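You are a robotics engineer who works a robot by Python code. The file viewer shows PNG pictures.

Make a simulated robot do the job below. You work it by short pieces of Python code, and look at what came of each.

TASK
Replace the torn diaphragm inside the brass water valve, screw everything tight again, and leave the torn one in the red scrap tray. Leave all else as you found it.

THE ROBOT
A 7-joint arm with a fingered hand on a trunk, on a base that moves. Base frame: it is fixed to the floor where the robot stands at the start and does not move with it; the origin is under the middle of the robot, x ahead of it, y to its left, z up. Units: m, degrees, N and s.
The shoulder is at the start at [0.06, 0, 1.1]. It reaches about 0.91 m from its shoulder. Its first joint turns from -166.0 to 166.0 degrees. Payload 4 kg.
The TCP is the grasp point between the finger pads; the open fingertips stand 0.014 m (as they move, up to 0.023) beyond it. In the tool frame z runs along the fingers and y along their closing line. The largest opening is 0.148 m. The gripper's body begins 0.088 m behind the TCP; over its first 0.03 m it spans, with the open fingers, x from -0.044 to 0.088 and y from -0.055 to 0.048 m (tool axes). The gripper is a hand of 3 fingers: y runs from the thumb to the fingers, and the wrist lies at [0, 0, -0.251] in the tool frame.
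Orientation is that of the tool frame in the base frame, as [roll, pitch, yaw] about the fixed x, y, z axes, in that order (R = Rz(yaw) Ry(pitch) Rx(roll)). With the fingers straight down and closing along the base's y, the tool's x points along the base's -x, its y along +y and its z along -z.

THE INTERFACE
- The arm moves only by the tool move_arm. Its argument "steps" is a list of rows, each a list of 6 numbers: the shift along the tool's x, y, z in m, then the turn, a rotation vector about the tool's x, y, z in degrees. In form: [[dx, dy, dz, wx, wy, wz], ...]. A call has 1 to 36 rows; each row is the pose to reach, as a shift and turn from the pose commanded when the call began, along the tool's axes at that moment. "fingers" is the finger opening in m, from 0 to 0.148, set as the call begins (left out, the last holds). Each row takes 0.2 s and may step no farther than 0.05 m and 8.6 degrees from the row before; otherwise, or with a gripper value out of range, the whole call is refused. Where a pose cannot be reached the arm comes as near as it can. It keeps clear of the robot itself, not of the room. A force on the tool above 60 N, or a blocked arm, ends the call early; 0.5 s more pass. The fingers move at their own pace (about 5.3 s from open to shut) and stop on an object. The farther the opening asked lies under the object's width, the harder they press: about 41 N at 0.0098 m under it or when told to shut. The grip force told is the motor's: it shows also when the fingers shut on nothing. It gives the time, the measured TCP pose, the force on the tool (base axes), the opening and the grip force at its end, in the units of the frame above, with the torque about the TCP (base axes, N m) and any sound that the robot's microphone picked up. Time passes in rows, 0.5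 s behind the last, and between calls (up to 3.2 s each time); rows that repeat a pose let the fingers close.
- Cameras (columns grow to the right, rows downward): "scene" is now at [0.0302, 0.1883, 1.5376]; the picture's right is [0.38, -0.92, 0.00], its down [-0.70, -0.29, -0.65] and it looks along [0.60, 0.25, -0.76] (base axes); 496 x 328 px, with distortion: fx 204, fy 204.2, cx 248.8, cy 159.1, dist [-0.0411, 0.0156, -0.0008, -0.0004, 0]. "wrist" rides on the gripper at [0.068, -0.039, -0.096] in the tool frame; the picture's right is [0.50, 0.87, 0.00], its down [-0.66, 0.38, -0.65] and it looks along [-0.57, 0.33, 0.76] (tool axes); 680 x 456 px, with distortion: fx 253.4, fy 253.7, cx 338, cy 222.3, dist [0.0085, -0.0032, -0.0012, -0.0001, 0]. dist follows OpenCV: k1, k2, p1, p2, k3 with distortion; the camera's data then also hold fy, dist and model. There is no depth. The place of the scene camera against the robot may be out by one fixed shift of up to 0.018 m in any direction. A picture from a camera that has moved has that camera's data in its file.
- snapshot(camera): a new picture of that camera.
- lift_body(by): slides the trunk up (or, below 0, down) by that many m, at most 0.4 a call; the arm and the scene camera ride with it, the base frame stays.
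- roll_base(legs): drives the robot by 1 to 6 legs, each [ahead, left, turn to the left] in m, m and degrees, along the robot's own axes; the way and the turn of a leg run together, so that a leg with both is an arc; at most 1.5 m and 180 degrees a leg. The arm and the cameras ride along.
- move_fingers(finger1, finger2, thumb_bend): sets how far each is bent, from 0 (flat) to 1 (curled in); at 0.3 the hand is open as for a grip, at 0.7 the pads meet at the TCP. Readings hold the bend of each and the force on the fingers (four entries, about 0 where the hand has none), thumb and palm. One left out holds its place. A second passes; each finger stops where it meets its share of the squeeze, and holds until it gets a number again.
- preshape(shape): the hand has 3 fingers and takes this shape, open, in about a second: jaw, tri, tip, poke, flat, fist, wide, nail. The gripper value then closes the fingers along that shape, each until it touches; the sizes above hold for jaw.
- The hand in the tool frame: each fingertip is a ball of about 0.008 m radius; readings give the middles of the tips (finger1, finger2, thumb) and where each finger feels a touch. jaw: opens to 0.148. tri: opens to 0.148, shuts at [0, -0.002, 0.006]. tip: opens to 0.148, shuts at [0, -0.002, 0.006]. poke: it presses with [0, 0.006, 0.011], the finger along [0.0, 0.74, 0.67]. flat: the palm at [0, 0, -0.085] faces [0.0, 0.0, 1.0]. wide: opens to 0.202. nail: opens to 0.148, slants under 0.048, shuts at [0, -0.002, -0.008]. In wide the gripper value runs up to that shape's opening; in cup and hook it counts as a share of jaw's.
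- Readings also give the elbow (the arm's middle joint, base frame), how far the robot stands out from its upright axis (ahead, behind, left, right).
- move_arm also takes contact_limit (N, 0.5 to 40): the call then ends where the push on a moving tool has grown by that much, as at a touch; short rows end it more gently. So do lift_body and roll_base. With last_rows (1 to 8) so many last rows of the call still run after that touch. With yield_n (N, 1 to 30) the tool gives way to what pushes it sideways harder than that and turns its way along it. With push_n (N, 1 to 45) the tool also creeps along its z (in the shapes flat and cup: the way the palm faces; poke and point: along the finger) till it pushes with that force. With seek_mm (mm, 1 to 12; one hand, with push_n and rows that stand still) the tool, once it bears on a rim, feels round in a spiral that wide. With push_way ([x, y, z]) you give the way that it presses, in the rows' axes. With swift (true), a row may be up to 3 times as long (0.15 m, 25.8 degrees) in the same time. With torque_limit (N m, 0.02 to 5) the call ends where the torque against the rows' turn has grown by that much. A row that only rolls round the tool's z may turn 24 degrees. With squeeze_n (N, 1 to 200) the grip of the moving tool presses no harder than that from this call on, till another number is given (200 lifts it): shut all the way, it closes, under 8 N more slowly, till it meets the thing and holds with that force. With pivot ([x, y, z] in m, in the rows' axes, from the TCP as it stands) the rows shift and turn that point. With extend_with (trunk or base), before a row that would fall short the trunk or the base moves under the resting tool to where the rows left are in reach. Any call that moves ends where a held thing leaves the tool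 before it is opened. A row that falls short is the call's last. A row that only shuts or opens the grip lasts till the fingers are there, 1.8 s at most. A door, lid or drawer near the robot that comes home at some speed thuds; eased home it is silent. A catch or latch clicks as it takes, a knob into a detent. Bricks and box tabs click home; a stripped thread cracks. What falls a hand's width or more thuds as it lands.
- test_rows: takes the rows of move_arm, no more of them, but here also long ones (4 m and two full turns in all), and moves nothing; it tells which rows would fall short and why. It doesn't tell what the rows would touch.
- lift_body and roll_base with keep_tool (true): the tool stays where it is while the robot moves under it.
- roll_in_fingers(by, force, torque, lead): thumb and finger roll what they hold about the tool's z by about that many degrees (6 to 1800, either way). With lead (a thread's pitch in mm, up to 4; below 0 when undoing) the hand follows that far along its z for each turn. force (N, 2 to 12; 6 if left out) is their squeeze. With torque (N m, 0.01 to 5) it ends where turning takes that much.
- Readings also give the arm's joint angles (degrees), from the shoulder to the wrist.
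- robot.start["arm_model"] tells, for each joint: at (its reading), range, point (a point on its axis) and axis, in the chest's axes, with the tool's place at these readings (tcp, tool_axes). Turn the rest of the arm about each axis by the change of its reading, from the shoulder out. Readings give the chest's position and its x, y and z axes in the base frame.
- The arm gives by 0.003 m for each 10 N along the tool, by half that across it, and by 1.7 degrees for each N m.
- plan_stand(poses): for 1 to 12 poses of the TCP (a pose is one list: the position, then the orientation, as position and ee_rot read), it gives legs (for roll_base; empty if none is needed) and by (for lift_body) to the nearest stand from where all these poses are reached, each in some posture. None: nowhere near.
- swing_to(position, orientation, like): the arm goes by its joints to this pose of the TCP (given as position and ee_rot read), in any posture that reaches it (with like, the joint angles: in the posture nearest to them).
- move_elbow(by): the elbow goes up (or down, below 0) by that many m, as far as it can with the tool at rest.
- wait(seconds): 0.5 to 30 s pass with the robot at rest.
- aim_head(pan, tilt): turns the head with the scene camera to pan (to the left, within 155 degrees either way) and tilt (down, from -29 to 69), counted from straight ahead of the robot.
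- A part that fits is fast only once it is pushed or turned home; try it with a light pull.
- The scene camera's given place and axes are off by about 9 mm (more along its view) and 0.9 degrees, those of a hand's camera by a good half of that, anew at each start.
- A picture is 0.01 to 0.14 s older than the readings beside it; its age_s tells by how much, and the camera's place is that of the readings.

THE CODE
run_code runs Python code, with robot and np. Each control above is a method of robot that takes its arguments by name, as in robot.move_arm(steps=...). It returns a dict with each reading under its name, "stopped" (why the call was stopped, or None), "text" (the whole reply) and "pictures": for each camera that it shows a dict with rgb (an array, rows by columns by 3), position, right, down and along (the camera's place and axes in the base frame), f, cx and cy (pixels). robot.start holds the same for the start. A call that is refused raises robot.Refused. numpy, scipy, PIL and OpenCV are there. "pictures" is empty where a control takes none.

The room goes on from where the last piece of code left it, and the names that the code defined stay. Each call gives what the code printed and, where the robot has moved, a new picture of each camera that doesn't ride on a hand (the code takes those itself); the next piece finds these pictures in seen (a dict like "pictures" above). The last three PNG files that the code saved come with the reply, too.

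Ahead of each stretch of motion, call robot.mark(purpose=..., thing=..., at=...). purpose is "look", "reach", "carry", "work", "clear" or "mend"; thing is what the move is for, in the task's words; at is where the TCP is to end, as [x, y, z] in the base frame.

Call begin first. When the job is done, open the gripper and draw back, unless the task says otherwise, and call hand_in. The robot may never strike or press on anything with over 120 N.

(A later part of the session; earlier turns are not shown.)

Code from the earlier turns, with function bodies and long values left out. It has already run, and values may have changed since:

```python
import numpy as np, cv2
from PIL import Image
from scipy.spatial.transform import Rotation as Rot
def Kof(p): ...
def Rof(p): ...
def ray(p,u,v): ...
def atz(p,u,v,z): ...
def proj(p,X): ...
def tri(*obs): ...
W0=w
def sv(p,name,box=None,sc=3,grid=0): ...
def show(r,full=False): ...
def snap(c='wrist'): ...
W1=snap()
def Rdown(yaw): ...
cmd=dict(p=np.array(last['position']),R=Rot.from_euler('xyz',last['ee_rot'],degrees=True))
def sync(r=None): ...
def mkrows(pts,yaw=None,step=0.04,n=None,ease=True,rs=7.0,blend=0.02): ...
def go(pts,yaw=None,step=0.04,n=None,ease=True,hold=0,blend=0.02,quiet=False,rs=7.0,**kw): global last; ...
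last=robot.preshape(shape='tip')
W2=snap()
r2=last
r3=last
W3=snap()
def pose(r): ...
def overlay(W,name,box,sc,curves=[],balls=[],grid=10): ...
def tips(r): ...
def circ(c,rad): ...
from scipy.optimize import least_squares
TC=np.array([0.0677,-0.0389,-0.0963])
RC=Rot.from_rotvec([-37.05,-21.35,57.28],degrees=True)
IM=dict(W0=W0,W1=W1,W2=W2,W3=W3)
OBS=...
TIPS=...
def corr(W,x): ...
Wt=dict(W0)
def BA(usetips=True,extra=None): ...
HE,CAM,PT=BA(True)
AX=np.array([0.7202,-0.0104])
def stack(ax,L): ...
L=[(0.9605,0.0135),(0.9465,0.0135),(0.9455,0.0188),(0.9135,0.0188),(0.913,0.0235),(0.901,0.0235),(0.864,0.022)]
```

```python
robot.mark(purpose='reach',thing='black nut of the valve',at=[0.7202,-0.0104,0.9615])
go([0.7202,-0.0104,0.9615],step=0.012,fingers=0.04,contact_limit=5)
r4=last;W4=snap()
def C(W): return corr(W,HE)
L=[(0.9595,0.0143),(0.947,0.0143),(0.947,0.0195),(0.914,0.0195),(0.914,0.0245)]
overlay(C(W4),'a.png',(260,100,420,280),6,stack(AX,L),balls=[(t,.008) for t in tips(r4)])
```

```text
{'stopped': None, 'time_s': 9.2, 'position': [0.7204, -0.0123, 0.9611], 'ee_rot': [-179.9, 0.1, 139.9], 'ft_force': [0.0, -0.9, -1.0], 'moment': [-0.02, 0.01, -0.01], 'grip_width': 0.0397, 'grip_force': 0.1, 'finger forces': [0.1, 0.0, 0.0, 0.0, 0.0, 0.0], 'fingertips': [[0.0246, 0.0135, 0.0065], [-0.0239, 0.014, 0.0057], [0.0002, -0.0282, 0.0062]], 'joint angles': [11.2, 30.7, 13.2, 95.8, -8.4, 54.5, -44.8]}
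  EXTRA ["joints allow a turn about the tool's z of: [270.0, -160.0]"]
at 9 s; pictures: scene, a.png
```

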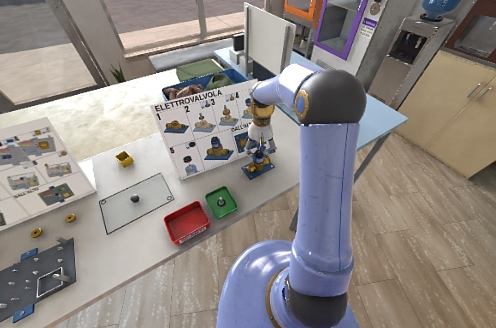

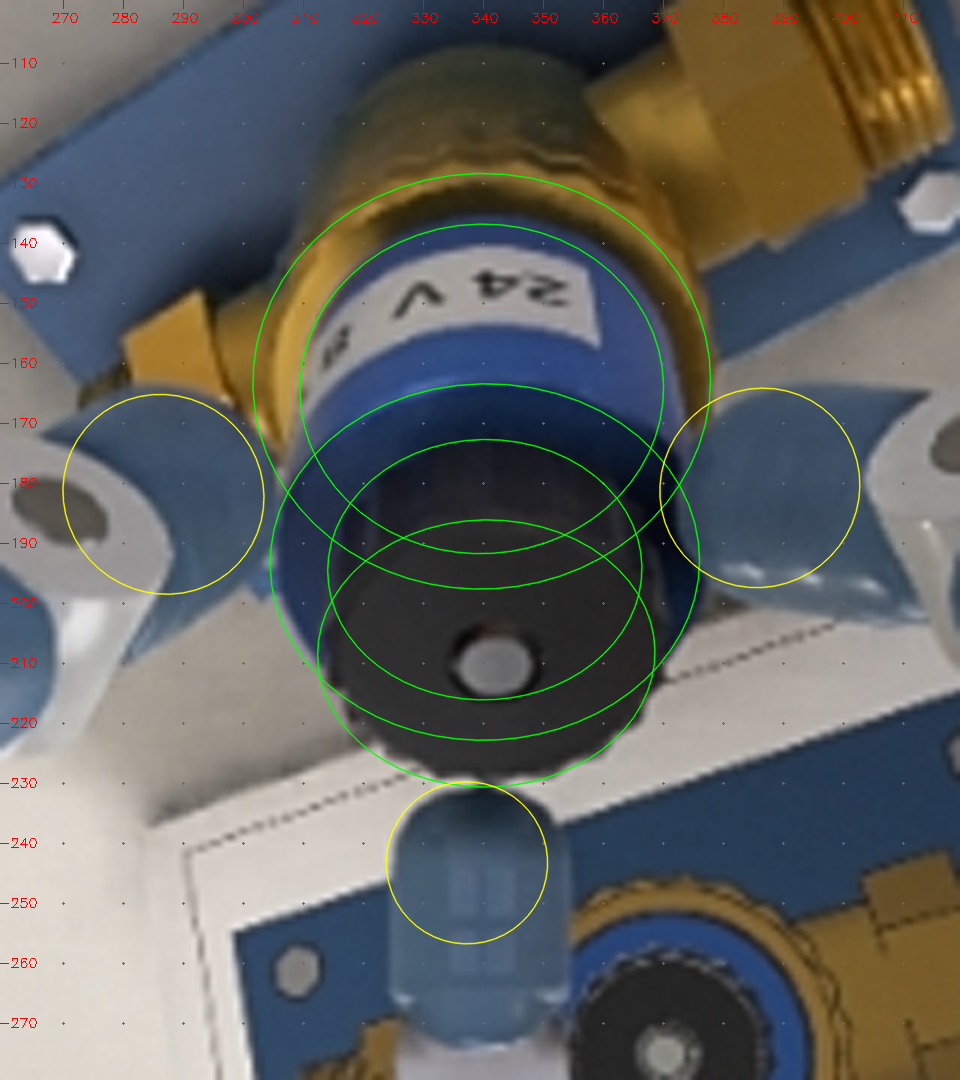

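```python
def tcpof(W):
    R=Rot.from_matrix(Rof(W))*RC.inv();return W['position']-R.apply(TC),R.as_euler('xyz',degrees=True)
for W in (W2,W3,W4):print(tcpof(W))
cmd['p']=np.array([0.7202,-0.0113,0.9613])
go([0.7202,-0.0104,0.9613],n=1,hold=4,fingers=0.0,squeeze_n=12)
r5=last;W5=snap();print(last['text']);print(tcpof(W5))
overlay(C(W5),'a.png',(260,100,420,280),6,stack(AX,L),balls=[(t,.008) for t in tips(r5)])
```

```text
(array([ 0.6543, -0.0554,  1.03  ]), array([-179.8512,   -0.2553,  158.0421]))
(array([ 0.7172, -0.012 ,  0.9885]), array([-179.7987,   -0.0396,  139.7107]))
(array([ 0.7204, -0.0109,  0.9621]), array([-179.9212,    0.0381,  139.8996]))
{'stopped': None, 'time_s': 11.1, 'position': [0.7214, -0.0115, 0.9619], 'ee_rot': [-180.0, 0.0, 140.0], 'ft_force': [-0.2, -1.7, -1.2], 'moment': [0.08, 0.01, 0.02], 'grip_width': 0.0243, 'grip_force': 9.0, 'finger forces': [8.4, 7.2, 0.0, 0.0, 8.7, 0.0], 'fingertips': [[0.0184, 0.0104, 0.0062], [-0.0163, 0.0096, 0.0062], [0.0001, -0.0204, 0.0072]], 'joint angles': [11.2, 30.7, 13.3, 95.8, -8.3, 54.5, -44.9]}
  EXTRA ['mean force: [0.0, -0.5, 0.45]', 'touch: [[0.018, 0.0082, 0.0128], [-0.0135, 0.0092, 0.0124], [0.0002, -0.0159, 0.006]]', "joints allow a turn about the tool's z of: [270.0, -160.0]"]
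time_s: 11.1
position: [0.7214, -0.0115, 0.9619]
ee_rot: [-180.0, 0.0, 140.0]
ft_force: [-0.2, -1.7, -1.2]
mean force: [0.0, -0.5, 0.45]
moment: [0.08, 0.01, 0.02]
grip_width: 0.0243
grip_force: 9.0
shape: tip
bend: [0.62, 0.64, 0.63]
finger forces: [8.4, 7.2, 0.0, 0.0, 8.7, 0.0]
fingertips: [[0.0184, 0.0104, 0.0062], [-0.0163, 0.0096, 0.0062], [0.0001, -0.0204, 0.0072]]
touch: [[0.018, 0.0082, 0.0128], [-0.0135, 0.0092, 0.0124], [0.0002, -0.0159, 0.006]]
joint angles: [11.2, 30.7, 13.3, 95.8, -8.3, 54.5, -44.9]
elbow: [0.4385, -0.0317, 1.3704]
joints allow a turn about the tool's z of: [270.0, -160.0]
trunk travel left (down, up): [-0.535, 0.055]
robot x, y, heading: [0.1762, 0.0019, -0.2]
stands out: [0.605, 0.309, 0.323, 0.262]
chest position: [0.1772, 0.0005, 1.0994]
chest axes: [[1.0, 0.0, 0.0], [0.0, 1.0, 0.0], [0.0, 0.0, 1.0]]
head pan, tilt: [-12.0, 50.0]
(array([ 0.719 , -0.0098,  0.963 ]), array([-179.8481,   -0.0334,  139.8821]))
at 11 s; pictures: scene, a.png
```

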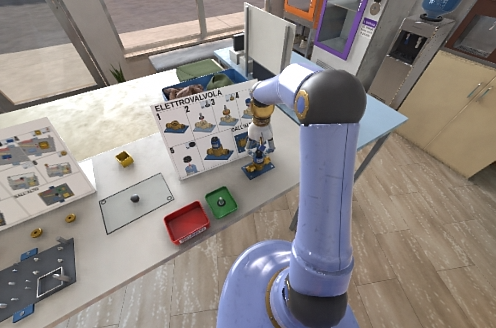

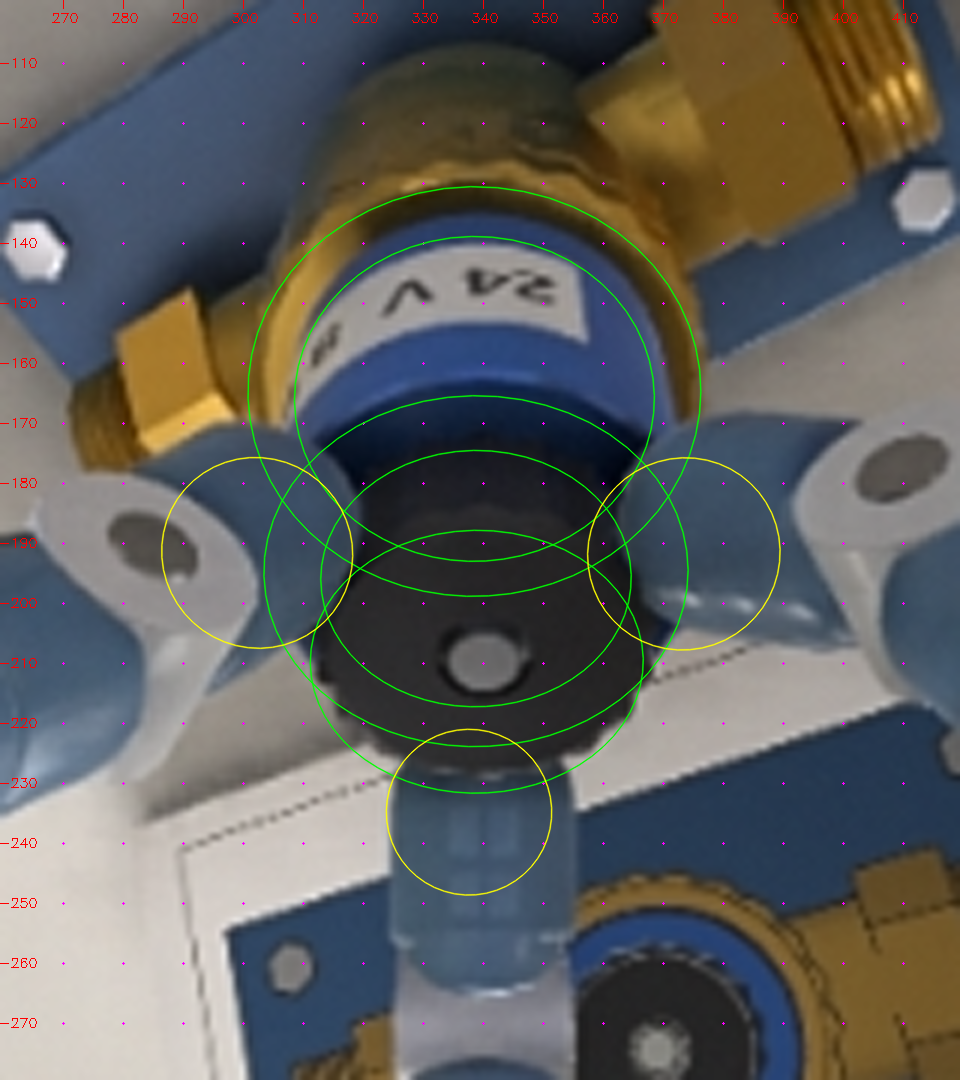

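```python
robot.mark(purpose='work',thing='black nut of the valve',at=[0.7192,-0.0102,0.965])
go([0.7192,-0.0102,0.9630],n=1,fingers=0.032)
r6=last;W6=snap()
last=robot.roll_in_fingers(by=-360,force=10,lead=-1.5);show(last,True)
r7=last;W7=snap();print(tcpof(W6),tcpof(W7))
sv(W6,'a.png',(260,100,420,280),6,10);sv(W7,'b.png',(260,100,420,280),6,10);sv(W7,'c.png',sc=2,grid=20)
```

```text
{'stopped': None, 'time_s': 11.9, 'position': [0.7193, -0.0096, 0.9637], 'ee_rot': [-179.9, 0.1, 140.0], 'ft_force': [0.0, 0.8, -0.4], 'moment': [0.02, 0.01, 0.01], 'grip_width': 0.0281, 'grip_force': 0.1, 'finger forces': [0.0, 0.1, 0.0, 0.0, 0.0, 0.0], 'fingertips': [[0.022, 0.0131, 0.0067], [-0.0196, 0.012, 0.0077], [-0.0004, -0.0241, 0.0068]], 'joint angles': [11.2, 30.3, 13.3, 96.1, -8.3, 54.5, -44.8]}
  EXTRA ["joints allow a turn about the tool's z of: [270.0, -170.0]"]
time_s: 43.5
position: [0.7206, -0.0101, 0.9652]
ee_rot: [180.0, -0.1, 140.5]
ft_force: [0.2, -0.3, 0.0]
mean force: [-0.33, 0.04, 0.05]
moment: [0.04, 0.02, -0.01]
grip_width: 0.0321
grip_force: 0.1
shape: tip
bend: [0.61, 0.61, 0.61]
finger forces: [0.1, 0.1, 0.0, 0.0, 0.1, 0.1]
fingertips: [[0.0202, 0.0122, 0.006], [-0.0207, 0.0113, 0.0057], [-0.0004, -0.0238, 0.006]]
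joint angles: [17.9, 31.3, 22.4, 95.7, -13.8, 55.7, -41.1]
elbow: [0.4362, -0.0464, 1.372]
trunk travel left (down, up): [-0.534, 0.056]
robot x, y, heading: [0.1762, 0.0019, -0.2]
stands out: [0.608, 0.309, 0.323, 0.262]
chest position: [0.1771, 0.0002, 1.0986]
chest axes: [[1.0, 0.0, -0.0001], [0.0, 1.0, 0.0], [0.0001, 0.0, 1.0]]
head pan, tilt: [-12.0, 50.0]
fingers rolled: -360.0
strokes: 4
(array([ 0.7196, -0.0111,  0.9631]), array([-179.8166,    0.0071,  139.9527])) (array([ 0.719 , -0.0104,  0.9659]), array([179.9524,  -0.124 , 140.4023]))
at 44 s; pictures: scene, a.png, b.png, c.png
```

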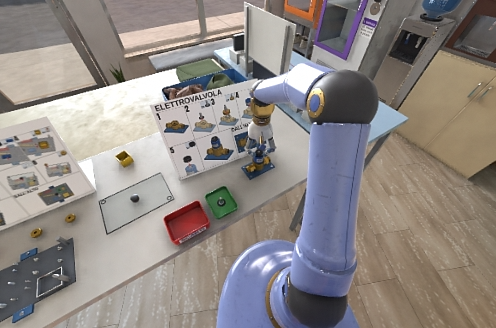

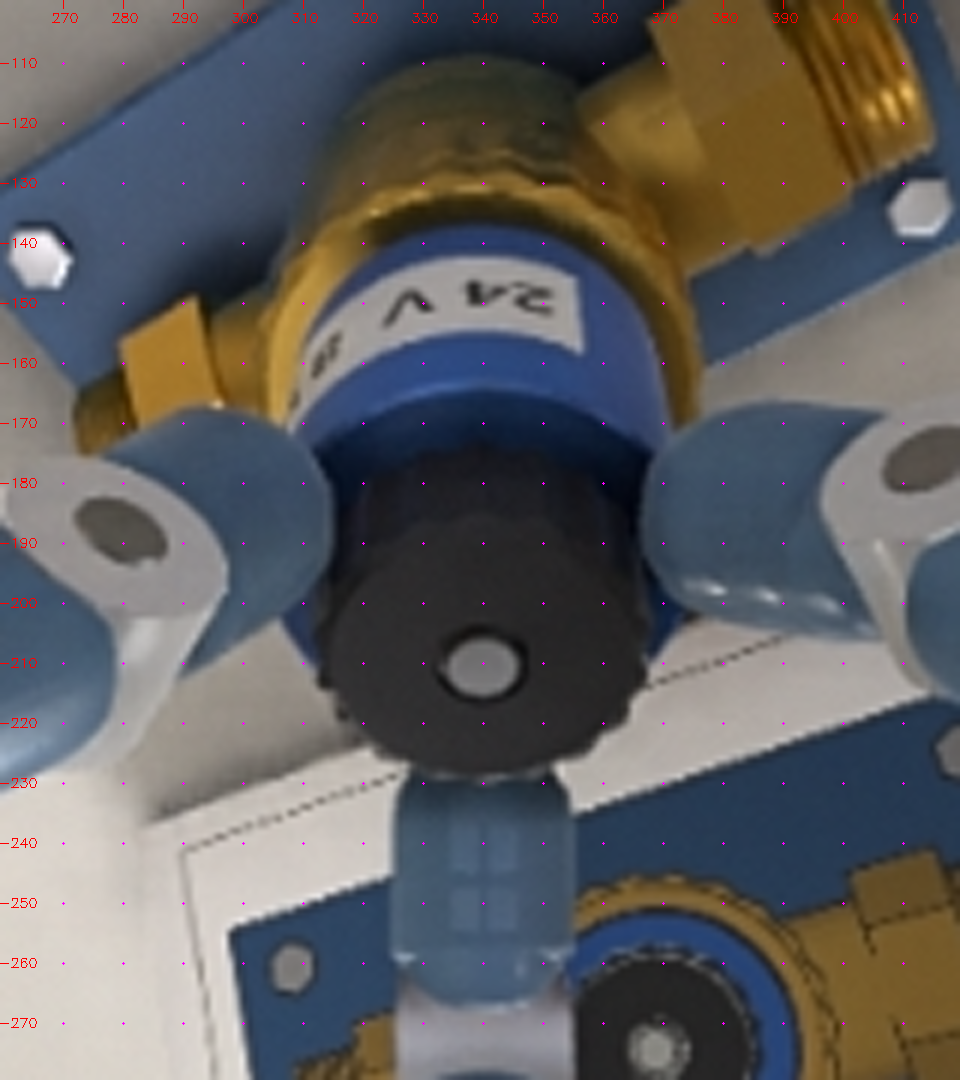

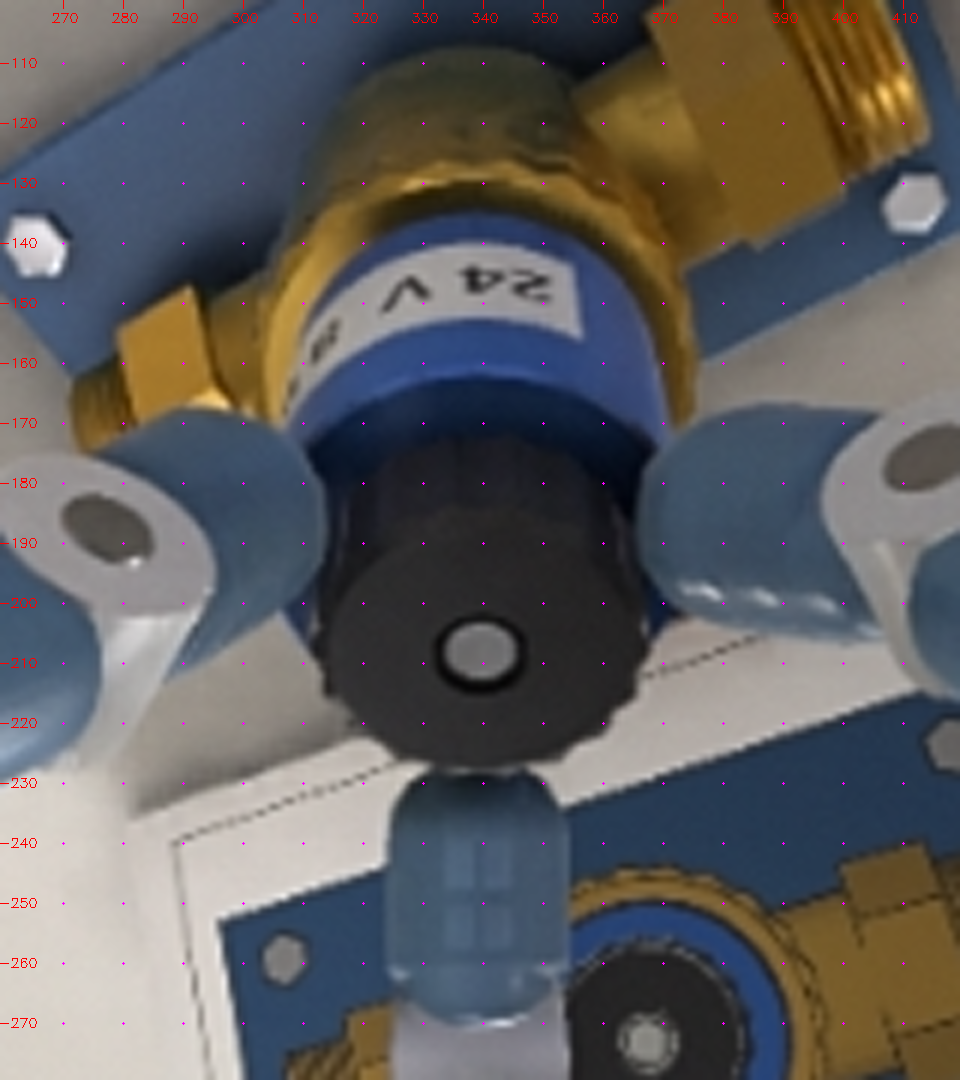

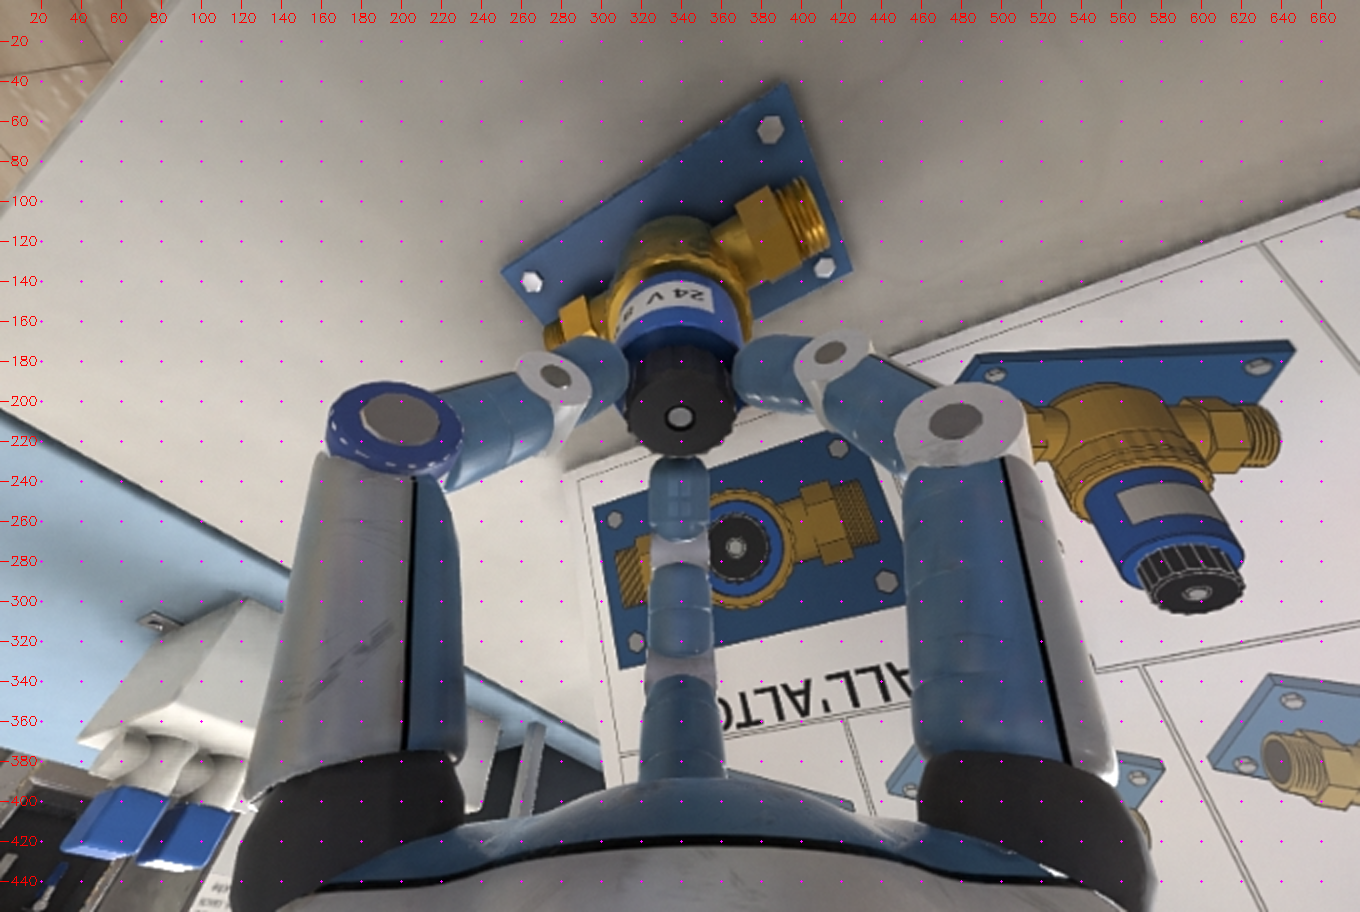

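```python
from scipy.ndimage import map_coordinates,gaussian_filter
def gray(W): return cv2.cvtColor(W['rgb'],cv2.COLOR_RGB2GRAY).astype(float)
for W in (W5,W6,W7):
    g=gray(W);print(np.round(g[198:232,338:342].mean(1)).astype(int))
a=np.hstack([W['rgb'][165:235,305:375] for W in (W6,W7)]);a=(255*(a/255.)**0.55).astype(np.uint8)
sv(a,'a.png',sc=10)
```

```text
[ 36  36  36  37  37  39  38  58 100 103 103 103 104 105 108 112 106  32
  34  44  44  44  44  43  43  44  44  44  44  43  56  72  59  62]
[ 40  41  41  40  41  43  25  23  60 104 110 110 111 113 116 118 121  99
  36  36  46  46  45  45  46  46  46  46  47  45  46  68  68  52]
[ 40  41  41  42  29  34 113 113 108 107 108 108 110 112 110  38   7  20
  45  44  44  44  44  46  45  46  46  46  46  47  66  27  28  32]
at 44 s; pictures: a.png
```

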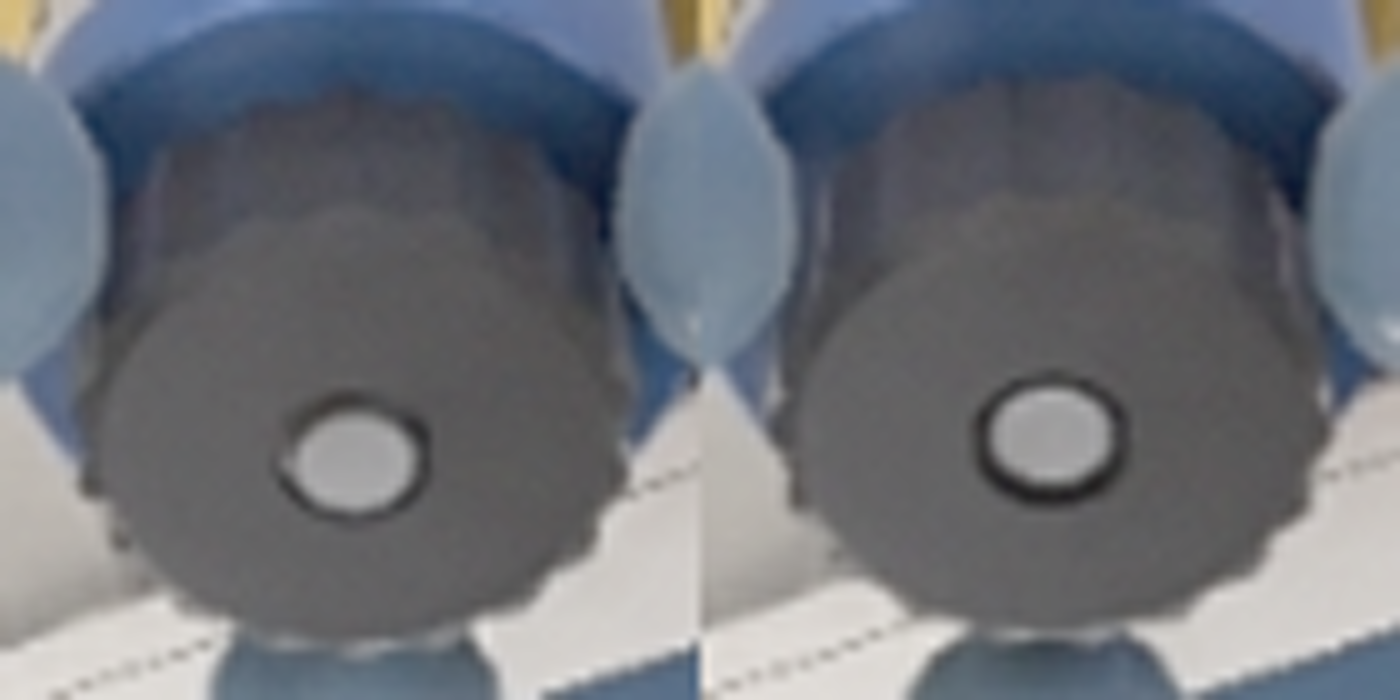

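```python
last=robot.roll_in_fingers(by=-720,force=10,lead=-0.9);show(last,True)
r8=last;W8=snap();print(tcpof(W8))
for W in (W8,):
    g=gray(W);print(np.round(g[198:232,338:342].mean(1)).astype(int))
def cmp(Ws,name,box=(300,160,380,240),sc=8,gam=0.6):
    a=np.hstack([W['rgb'][box[1]:box[3],box[0]:box[2]] for W in Ws]);a=(255*(a/255.)**gam).astype(np.uint8);sv(a,name,sc=sc)
cmp((W7,W8),'a.png');sv(W8,'c.png',sc=2,grid=20)
```

```text
time_s: 96.1
position: [0.719, -0.0106, 0.9665]
ee_rot: [179.6, 0.0, 140.4]
ft_force: [0.5, 0.0, 0.3]
mean force: [0.16, -0.2, -0.09]
moment: [0.0, 0.0, 0.03]
grip_width: 0.0338
grip_force: 0.0
shape: tip
bend: [0.61, 0.61, 0.61]
finger forces: [0.1, 0.1, 0.0, 0.0, 0.0, 0.0]
fingertips: [[0.021, 0.0131, 0.0061], [-0.022, 0.0121, 0.0065], [0.0001, -0.0249, 0.0063]]
joint angles: [13.6, 30.0, 16.2, 96.2, -9.5, 54.8, -44.4]
elbow: [0.433, -0.0385, 1.371]
trunk travel left (down, up): [-0.533, 0.057]
robot x, y, heading: [0.1762, 0.0019, -0.2]
stands out: [0.608, 0.309, 0.323, 0.262]
chest position: [0.1771, 0.0003, 1.0981]
chest axes: [[1.0, 0.0, -0.0001], [0.0, 1.0, -0.0001], [0.0001, 0.0001, 1.0]]
head pan, tilt: [-12.0, 50.0]
fingers rolled: -720.0
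strokes: 6
(array([ 0.7187, -0.0107,  0.9664]), array([179.5937,   0.0259, 140.3752]))
[40 41 40 40 40 39 40 49 67 66 65 65 66 68 61 18  6  8  8  9 29 47 45 44
 45 46 46 46 45 46 45 44 46 49]
at 96 s; pictures: scene, a.png, c.png
```

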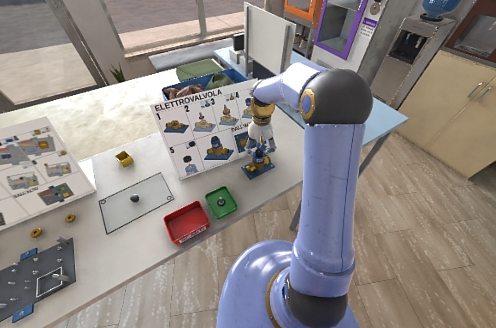

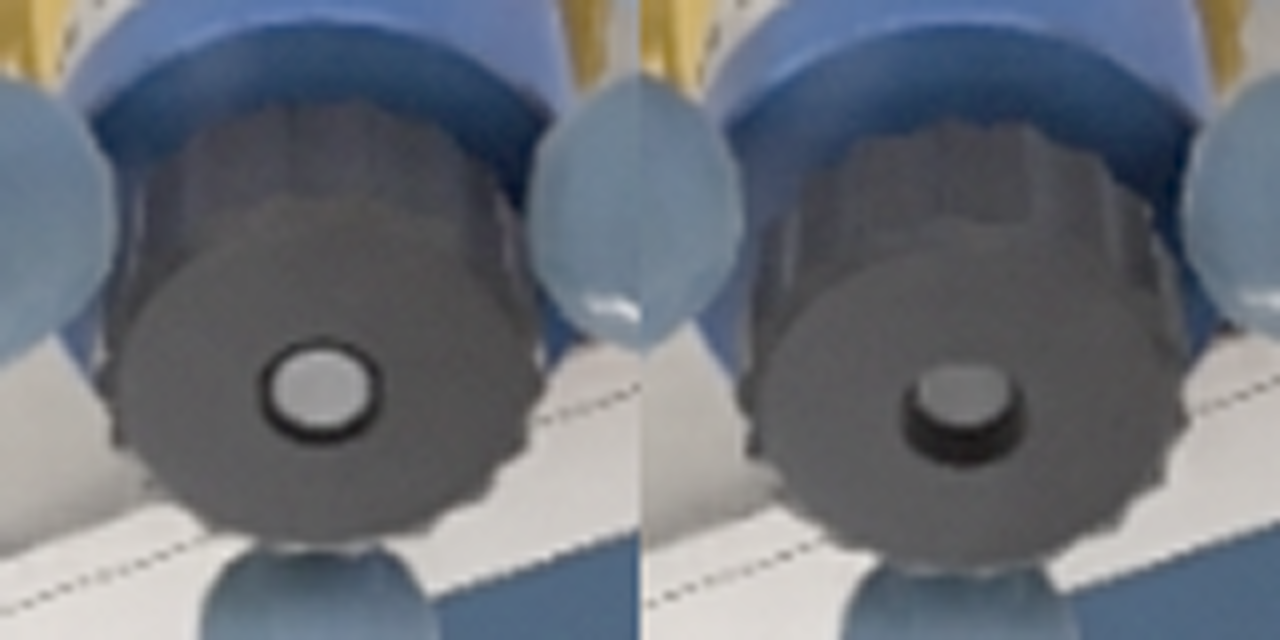

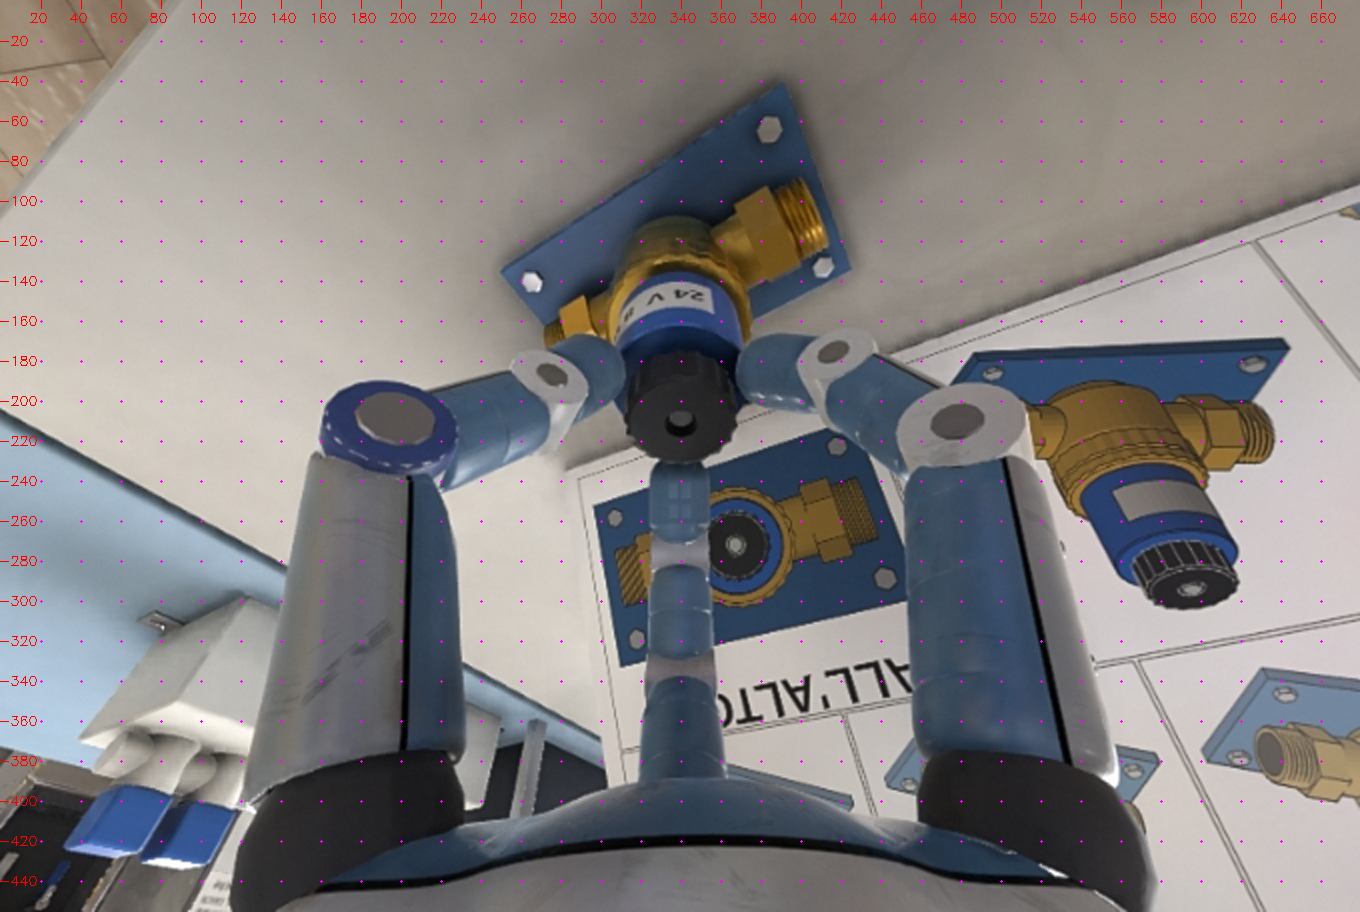

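```python
last=robot.roll_in_fingers(by=-1080,force=10,lead=-1.0);show(last,True)
r9=last;W9=snap();print(tcpof(W9))
g=gray(W9);print(np.round(g[198:232,338:342].mean(1)).astype(int))
cmp((W8,W9),'a.png');sv(W9,'c.png',sc=2,grid=20)
```

```text
time_s: 103.5
position: [0.7194, -0.0111, 0.9717]
ee_rot: [-179.7, 0.5, -79.3]
ft_force: [0.2, -0.8, -0.4]
moment: [0.01, -0.02, 0.03]
grip_width: 0.0269
grip_force: 7.1
shape: tip
bend: [0.64, 0.64, 0.63]
finger forces: [6.8, 6.2, 0.0, 0.0, 6.6, 0.0]
fingertips: [[0.0179, 0.0097, 0.0046], [-0.0178, 0.0105, 0.0052], [-0.0001, -0.0209, 0.0045]]
touch: [[0.0124, 0.0069, 0.0052], [-0.013, 0.0068, 0.0048], [0.0, -0.0147, 0.005]]
joint angles: [37.2, 38.3, 50.7, 95.8, -32.6, 61.5, -167.3]
elbow: [0.4354, -0.115, 1.3491]
trunk travel left (down, up): [-0.533, 0.057]
robot x, y, heading: [0.1762, 0.0019, -0.2]
stands out: [0.615, 0.309, 0.323, 0.262]
chest position: [0.178, -0.0008, 1.0978]
chest axes: [[1.0, 0.0, -0.0001], [0.0, 1.0, 0.0], [0.0001, 0.0, 1.0]]
head pan, tilt: [-12.0, 50.0]
fingers rolled: -140.0
strokes: 2
stopped: it has come off its thread and is still held
(array([ 0.7191, -0.0108,  0.9711]), array([-179.6027,    0.336 ,  -79.4245]))
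[47 46 46 46 48 47 47 48 30  8  5  6  6  6  8  8  9 13 14 15 16 30 50 49
 48 48 48 47 46 46 46 44 44 47]
at 104 s; pictures: scene, a.png, c.png
```

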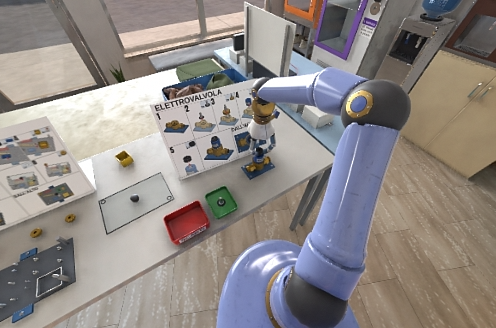

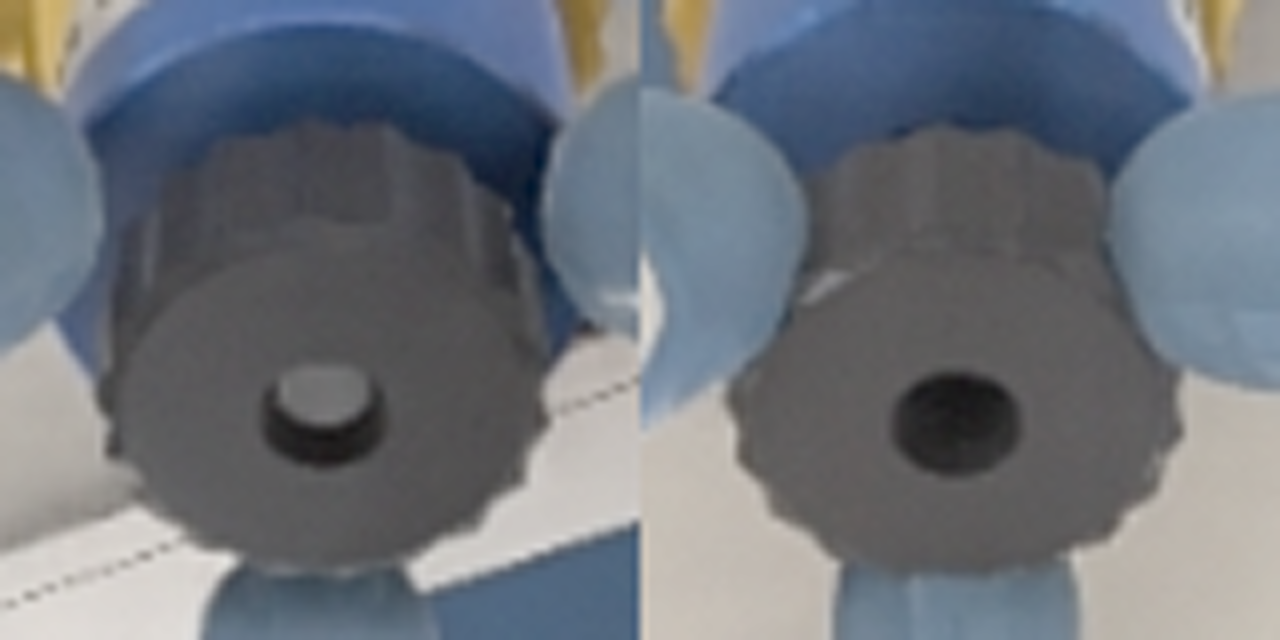

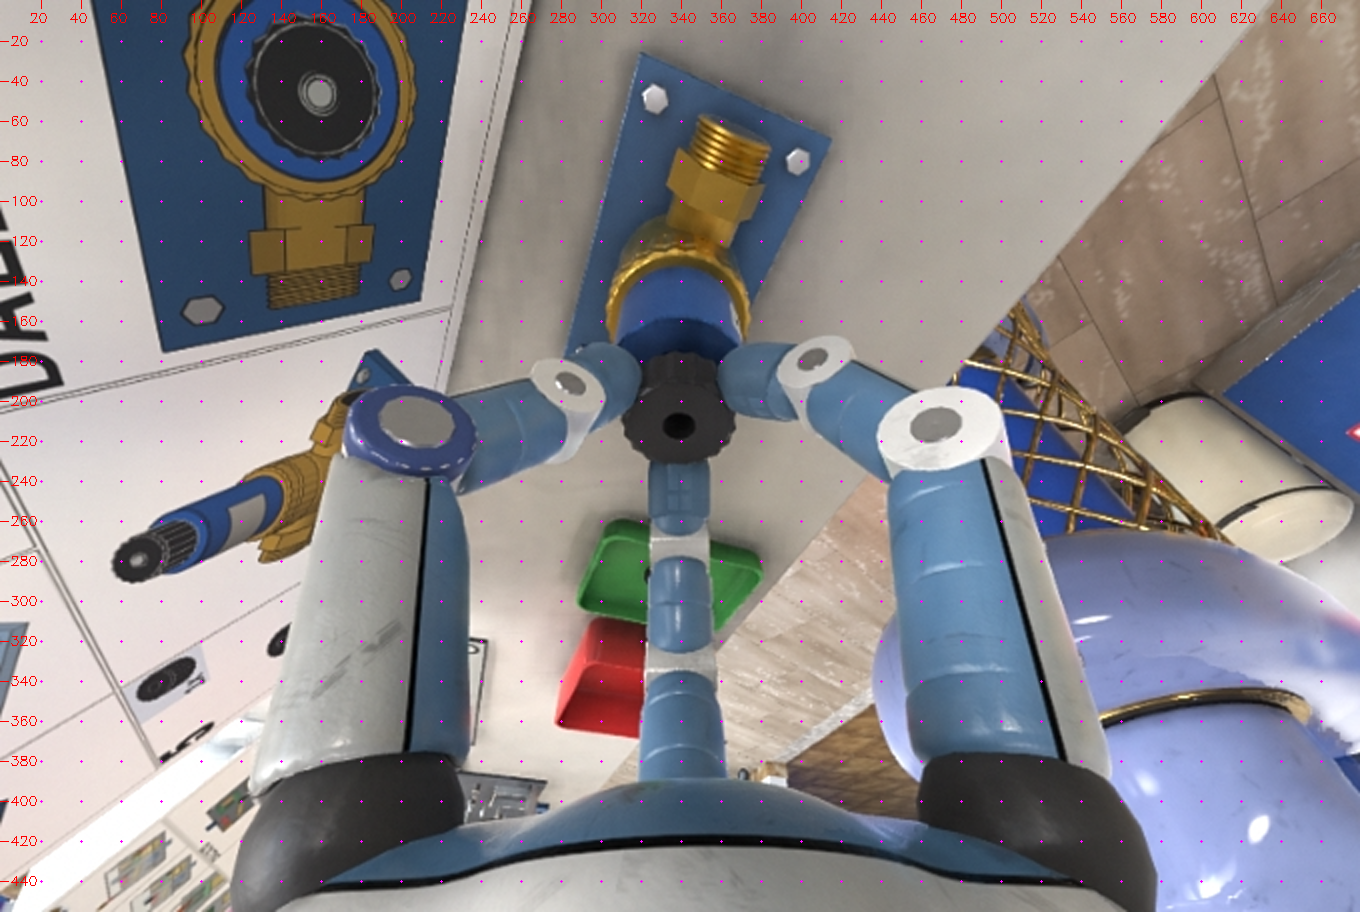

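```python
sv(W9,'a.png',(300,15,430,100),10,10)
sv(W9,'b.png',(60,20,230,190),7,10)
sv(W7,'c.png',(240,30,460,290),5,10)
```

```text
at 104 s; pictures: a.png, b.png, c.png
```

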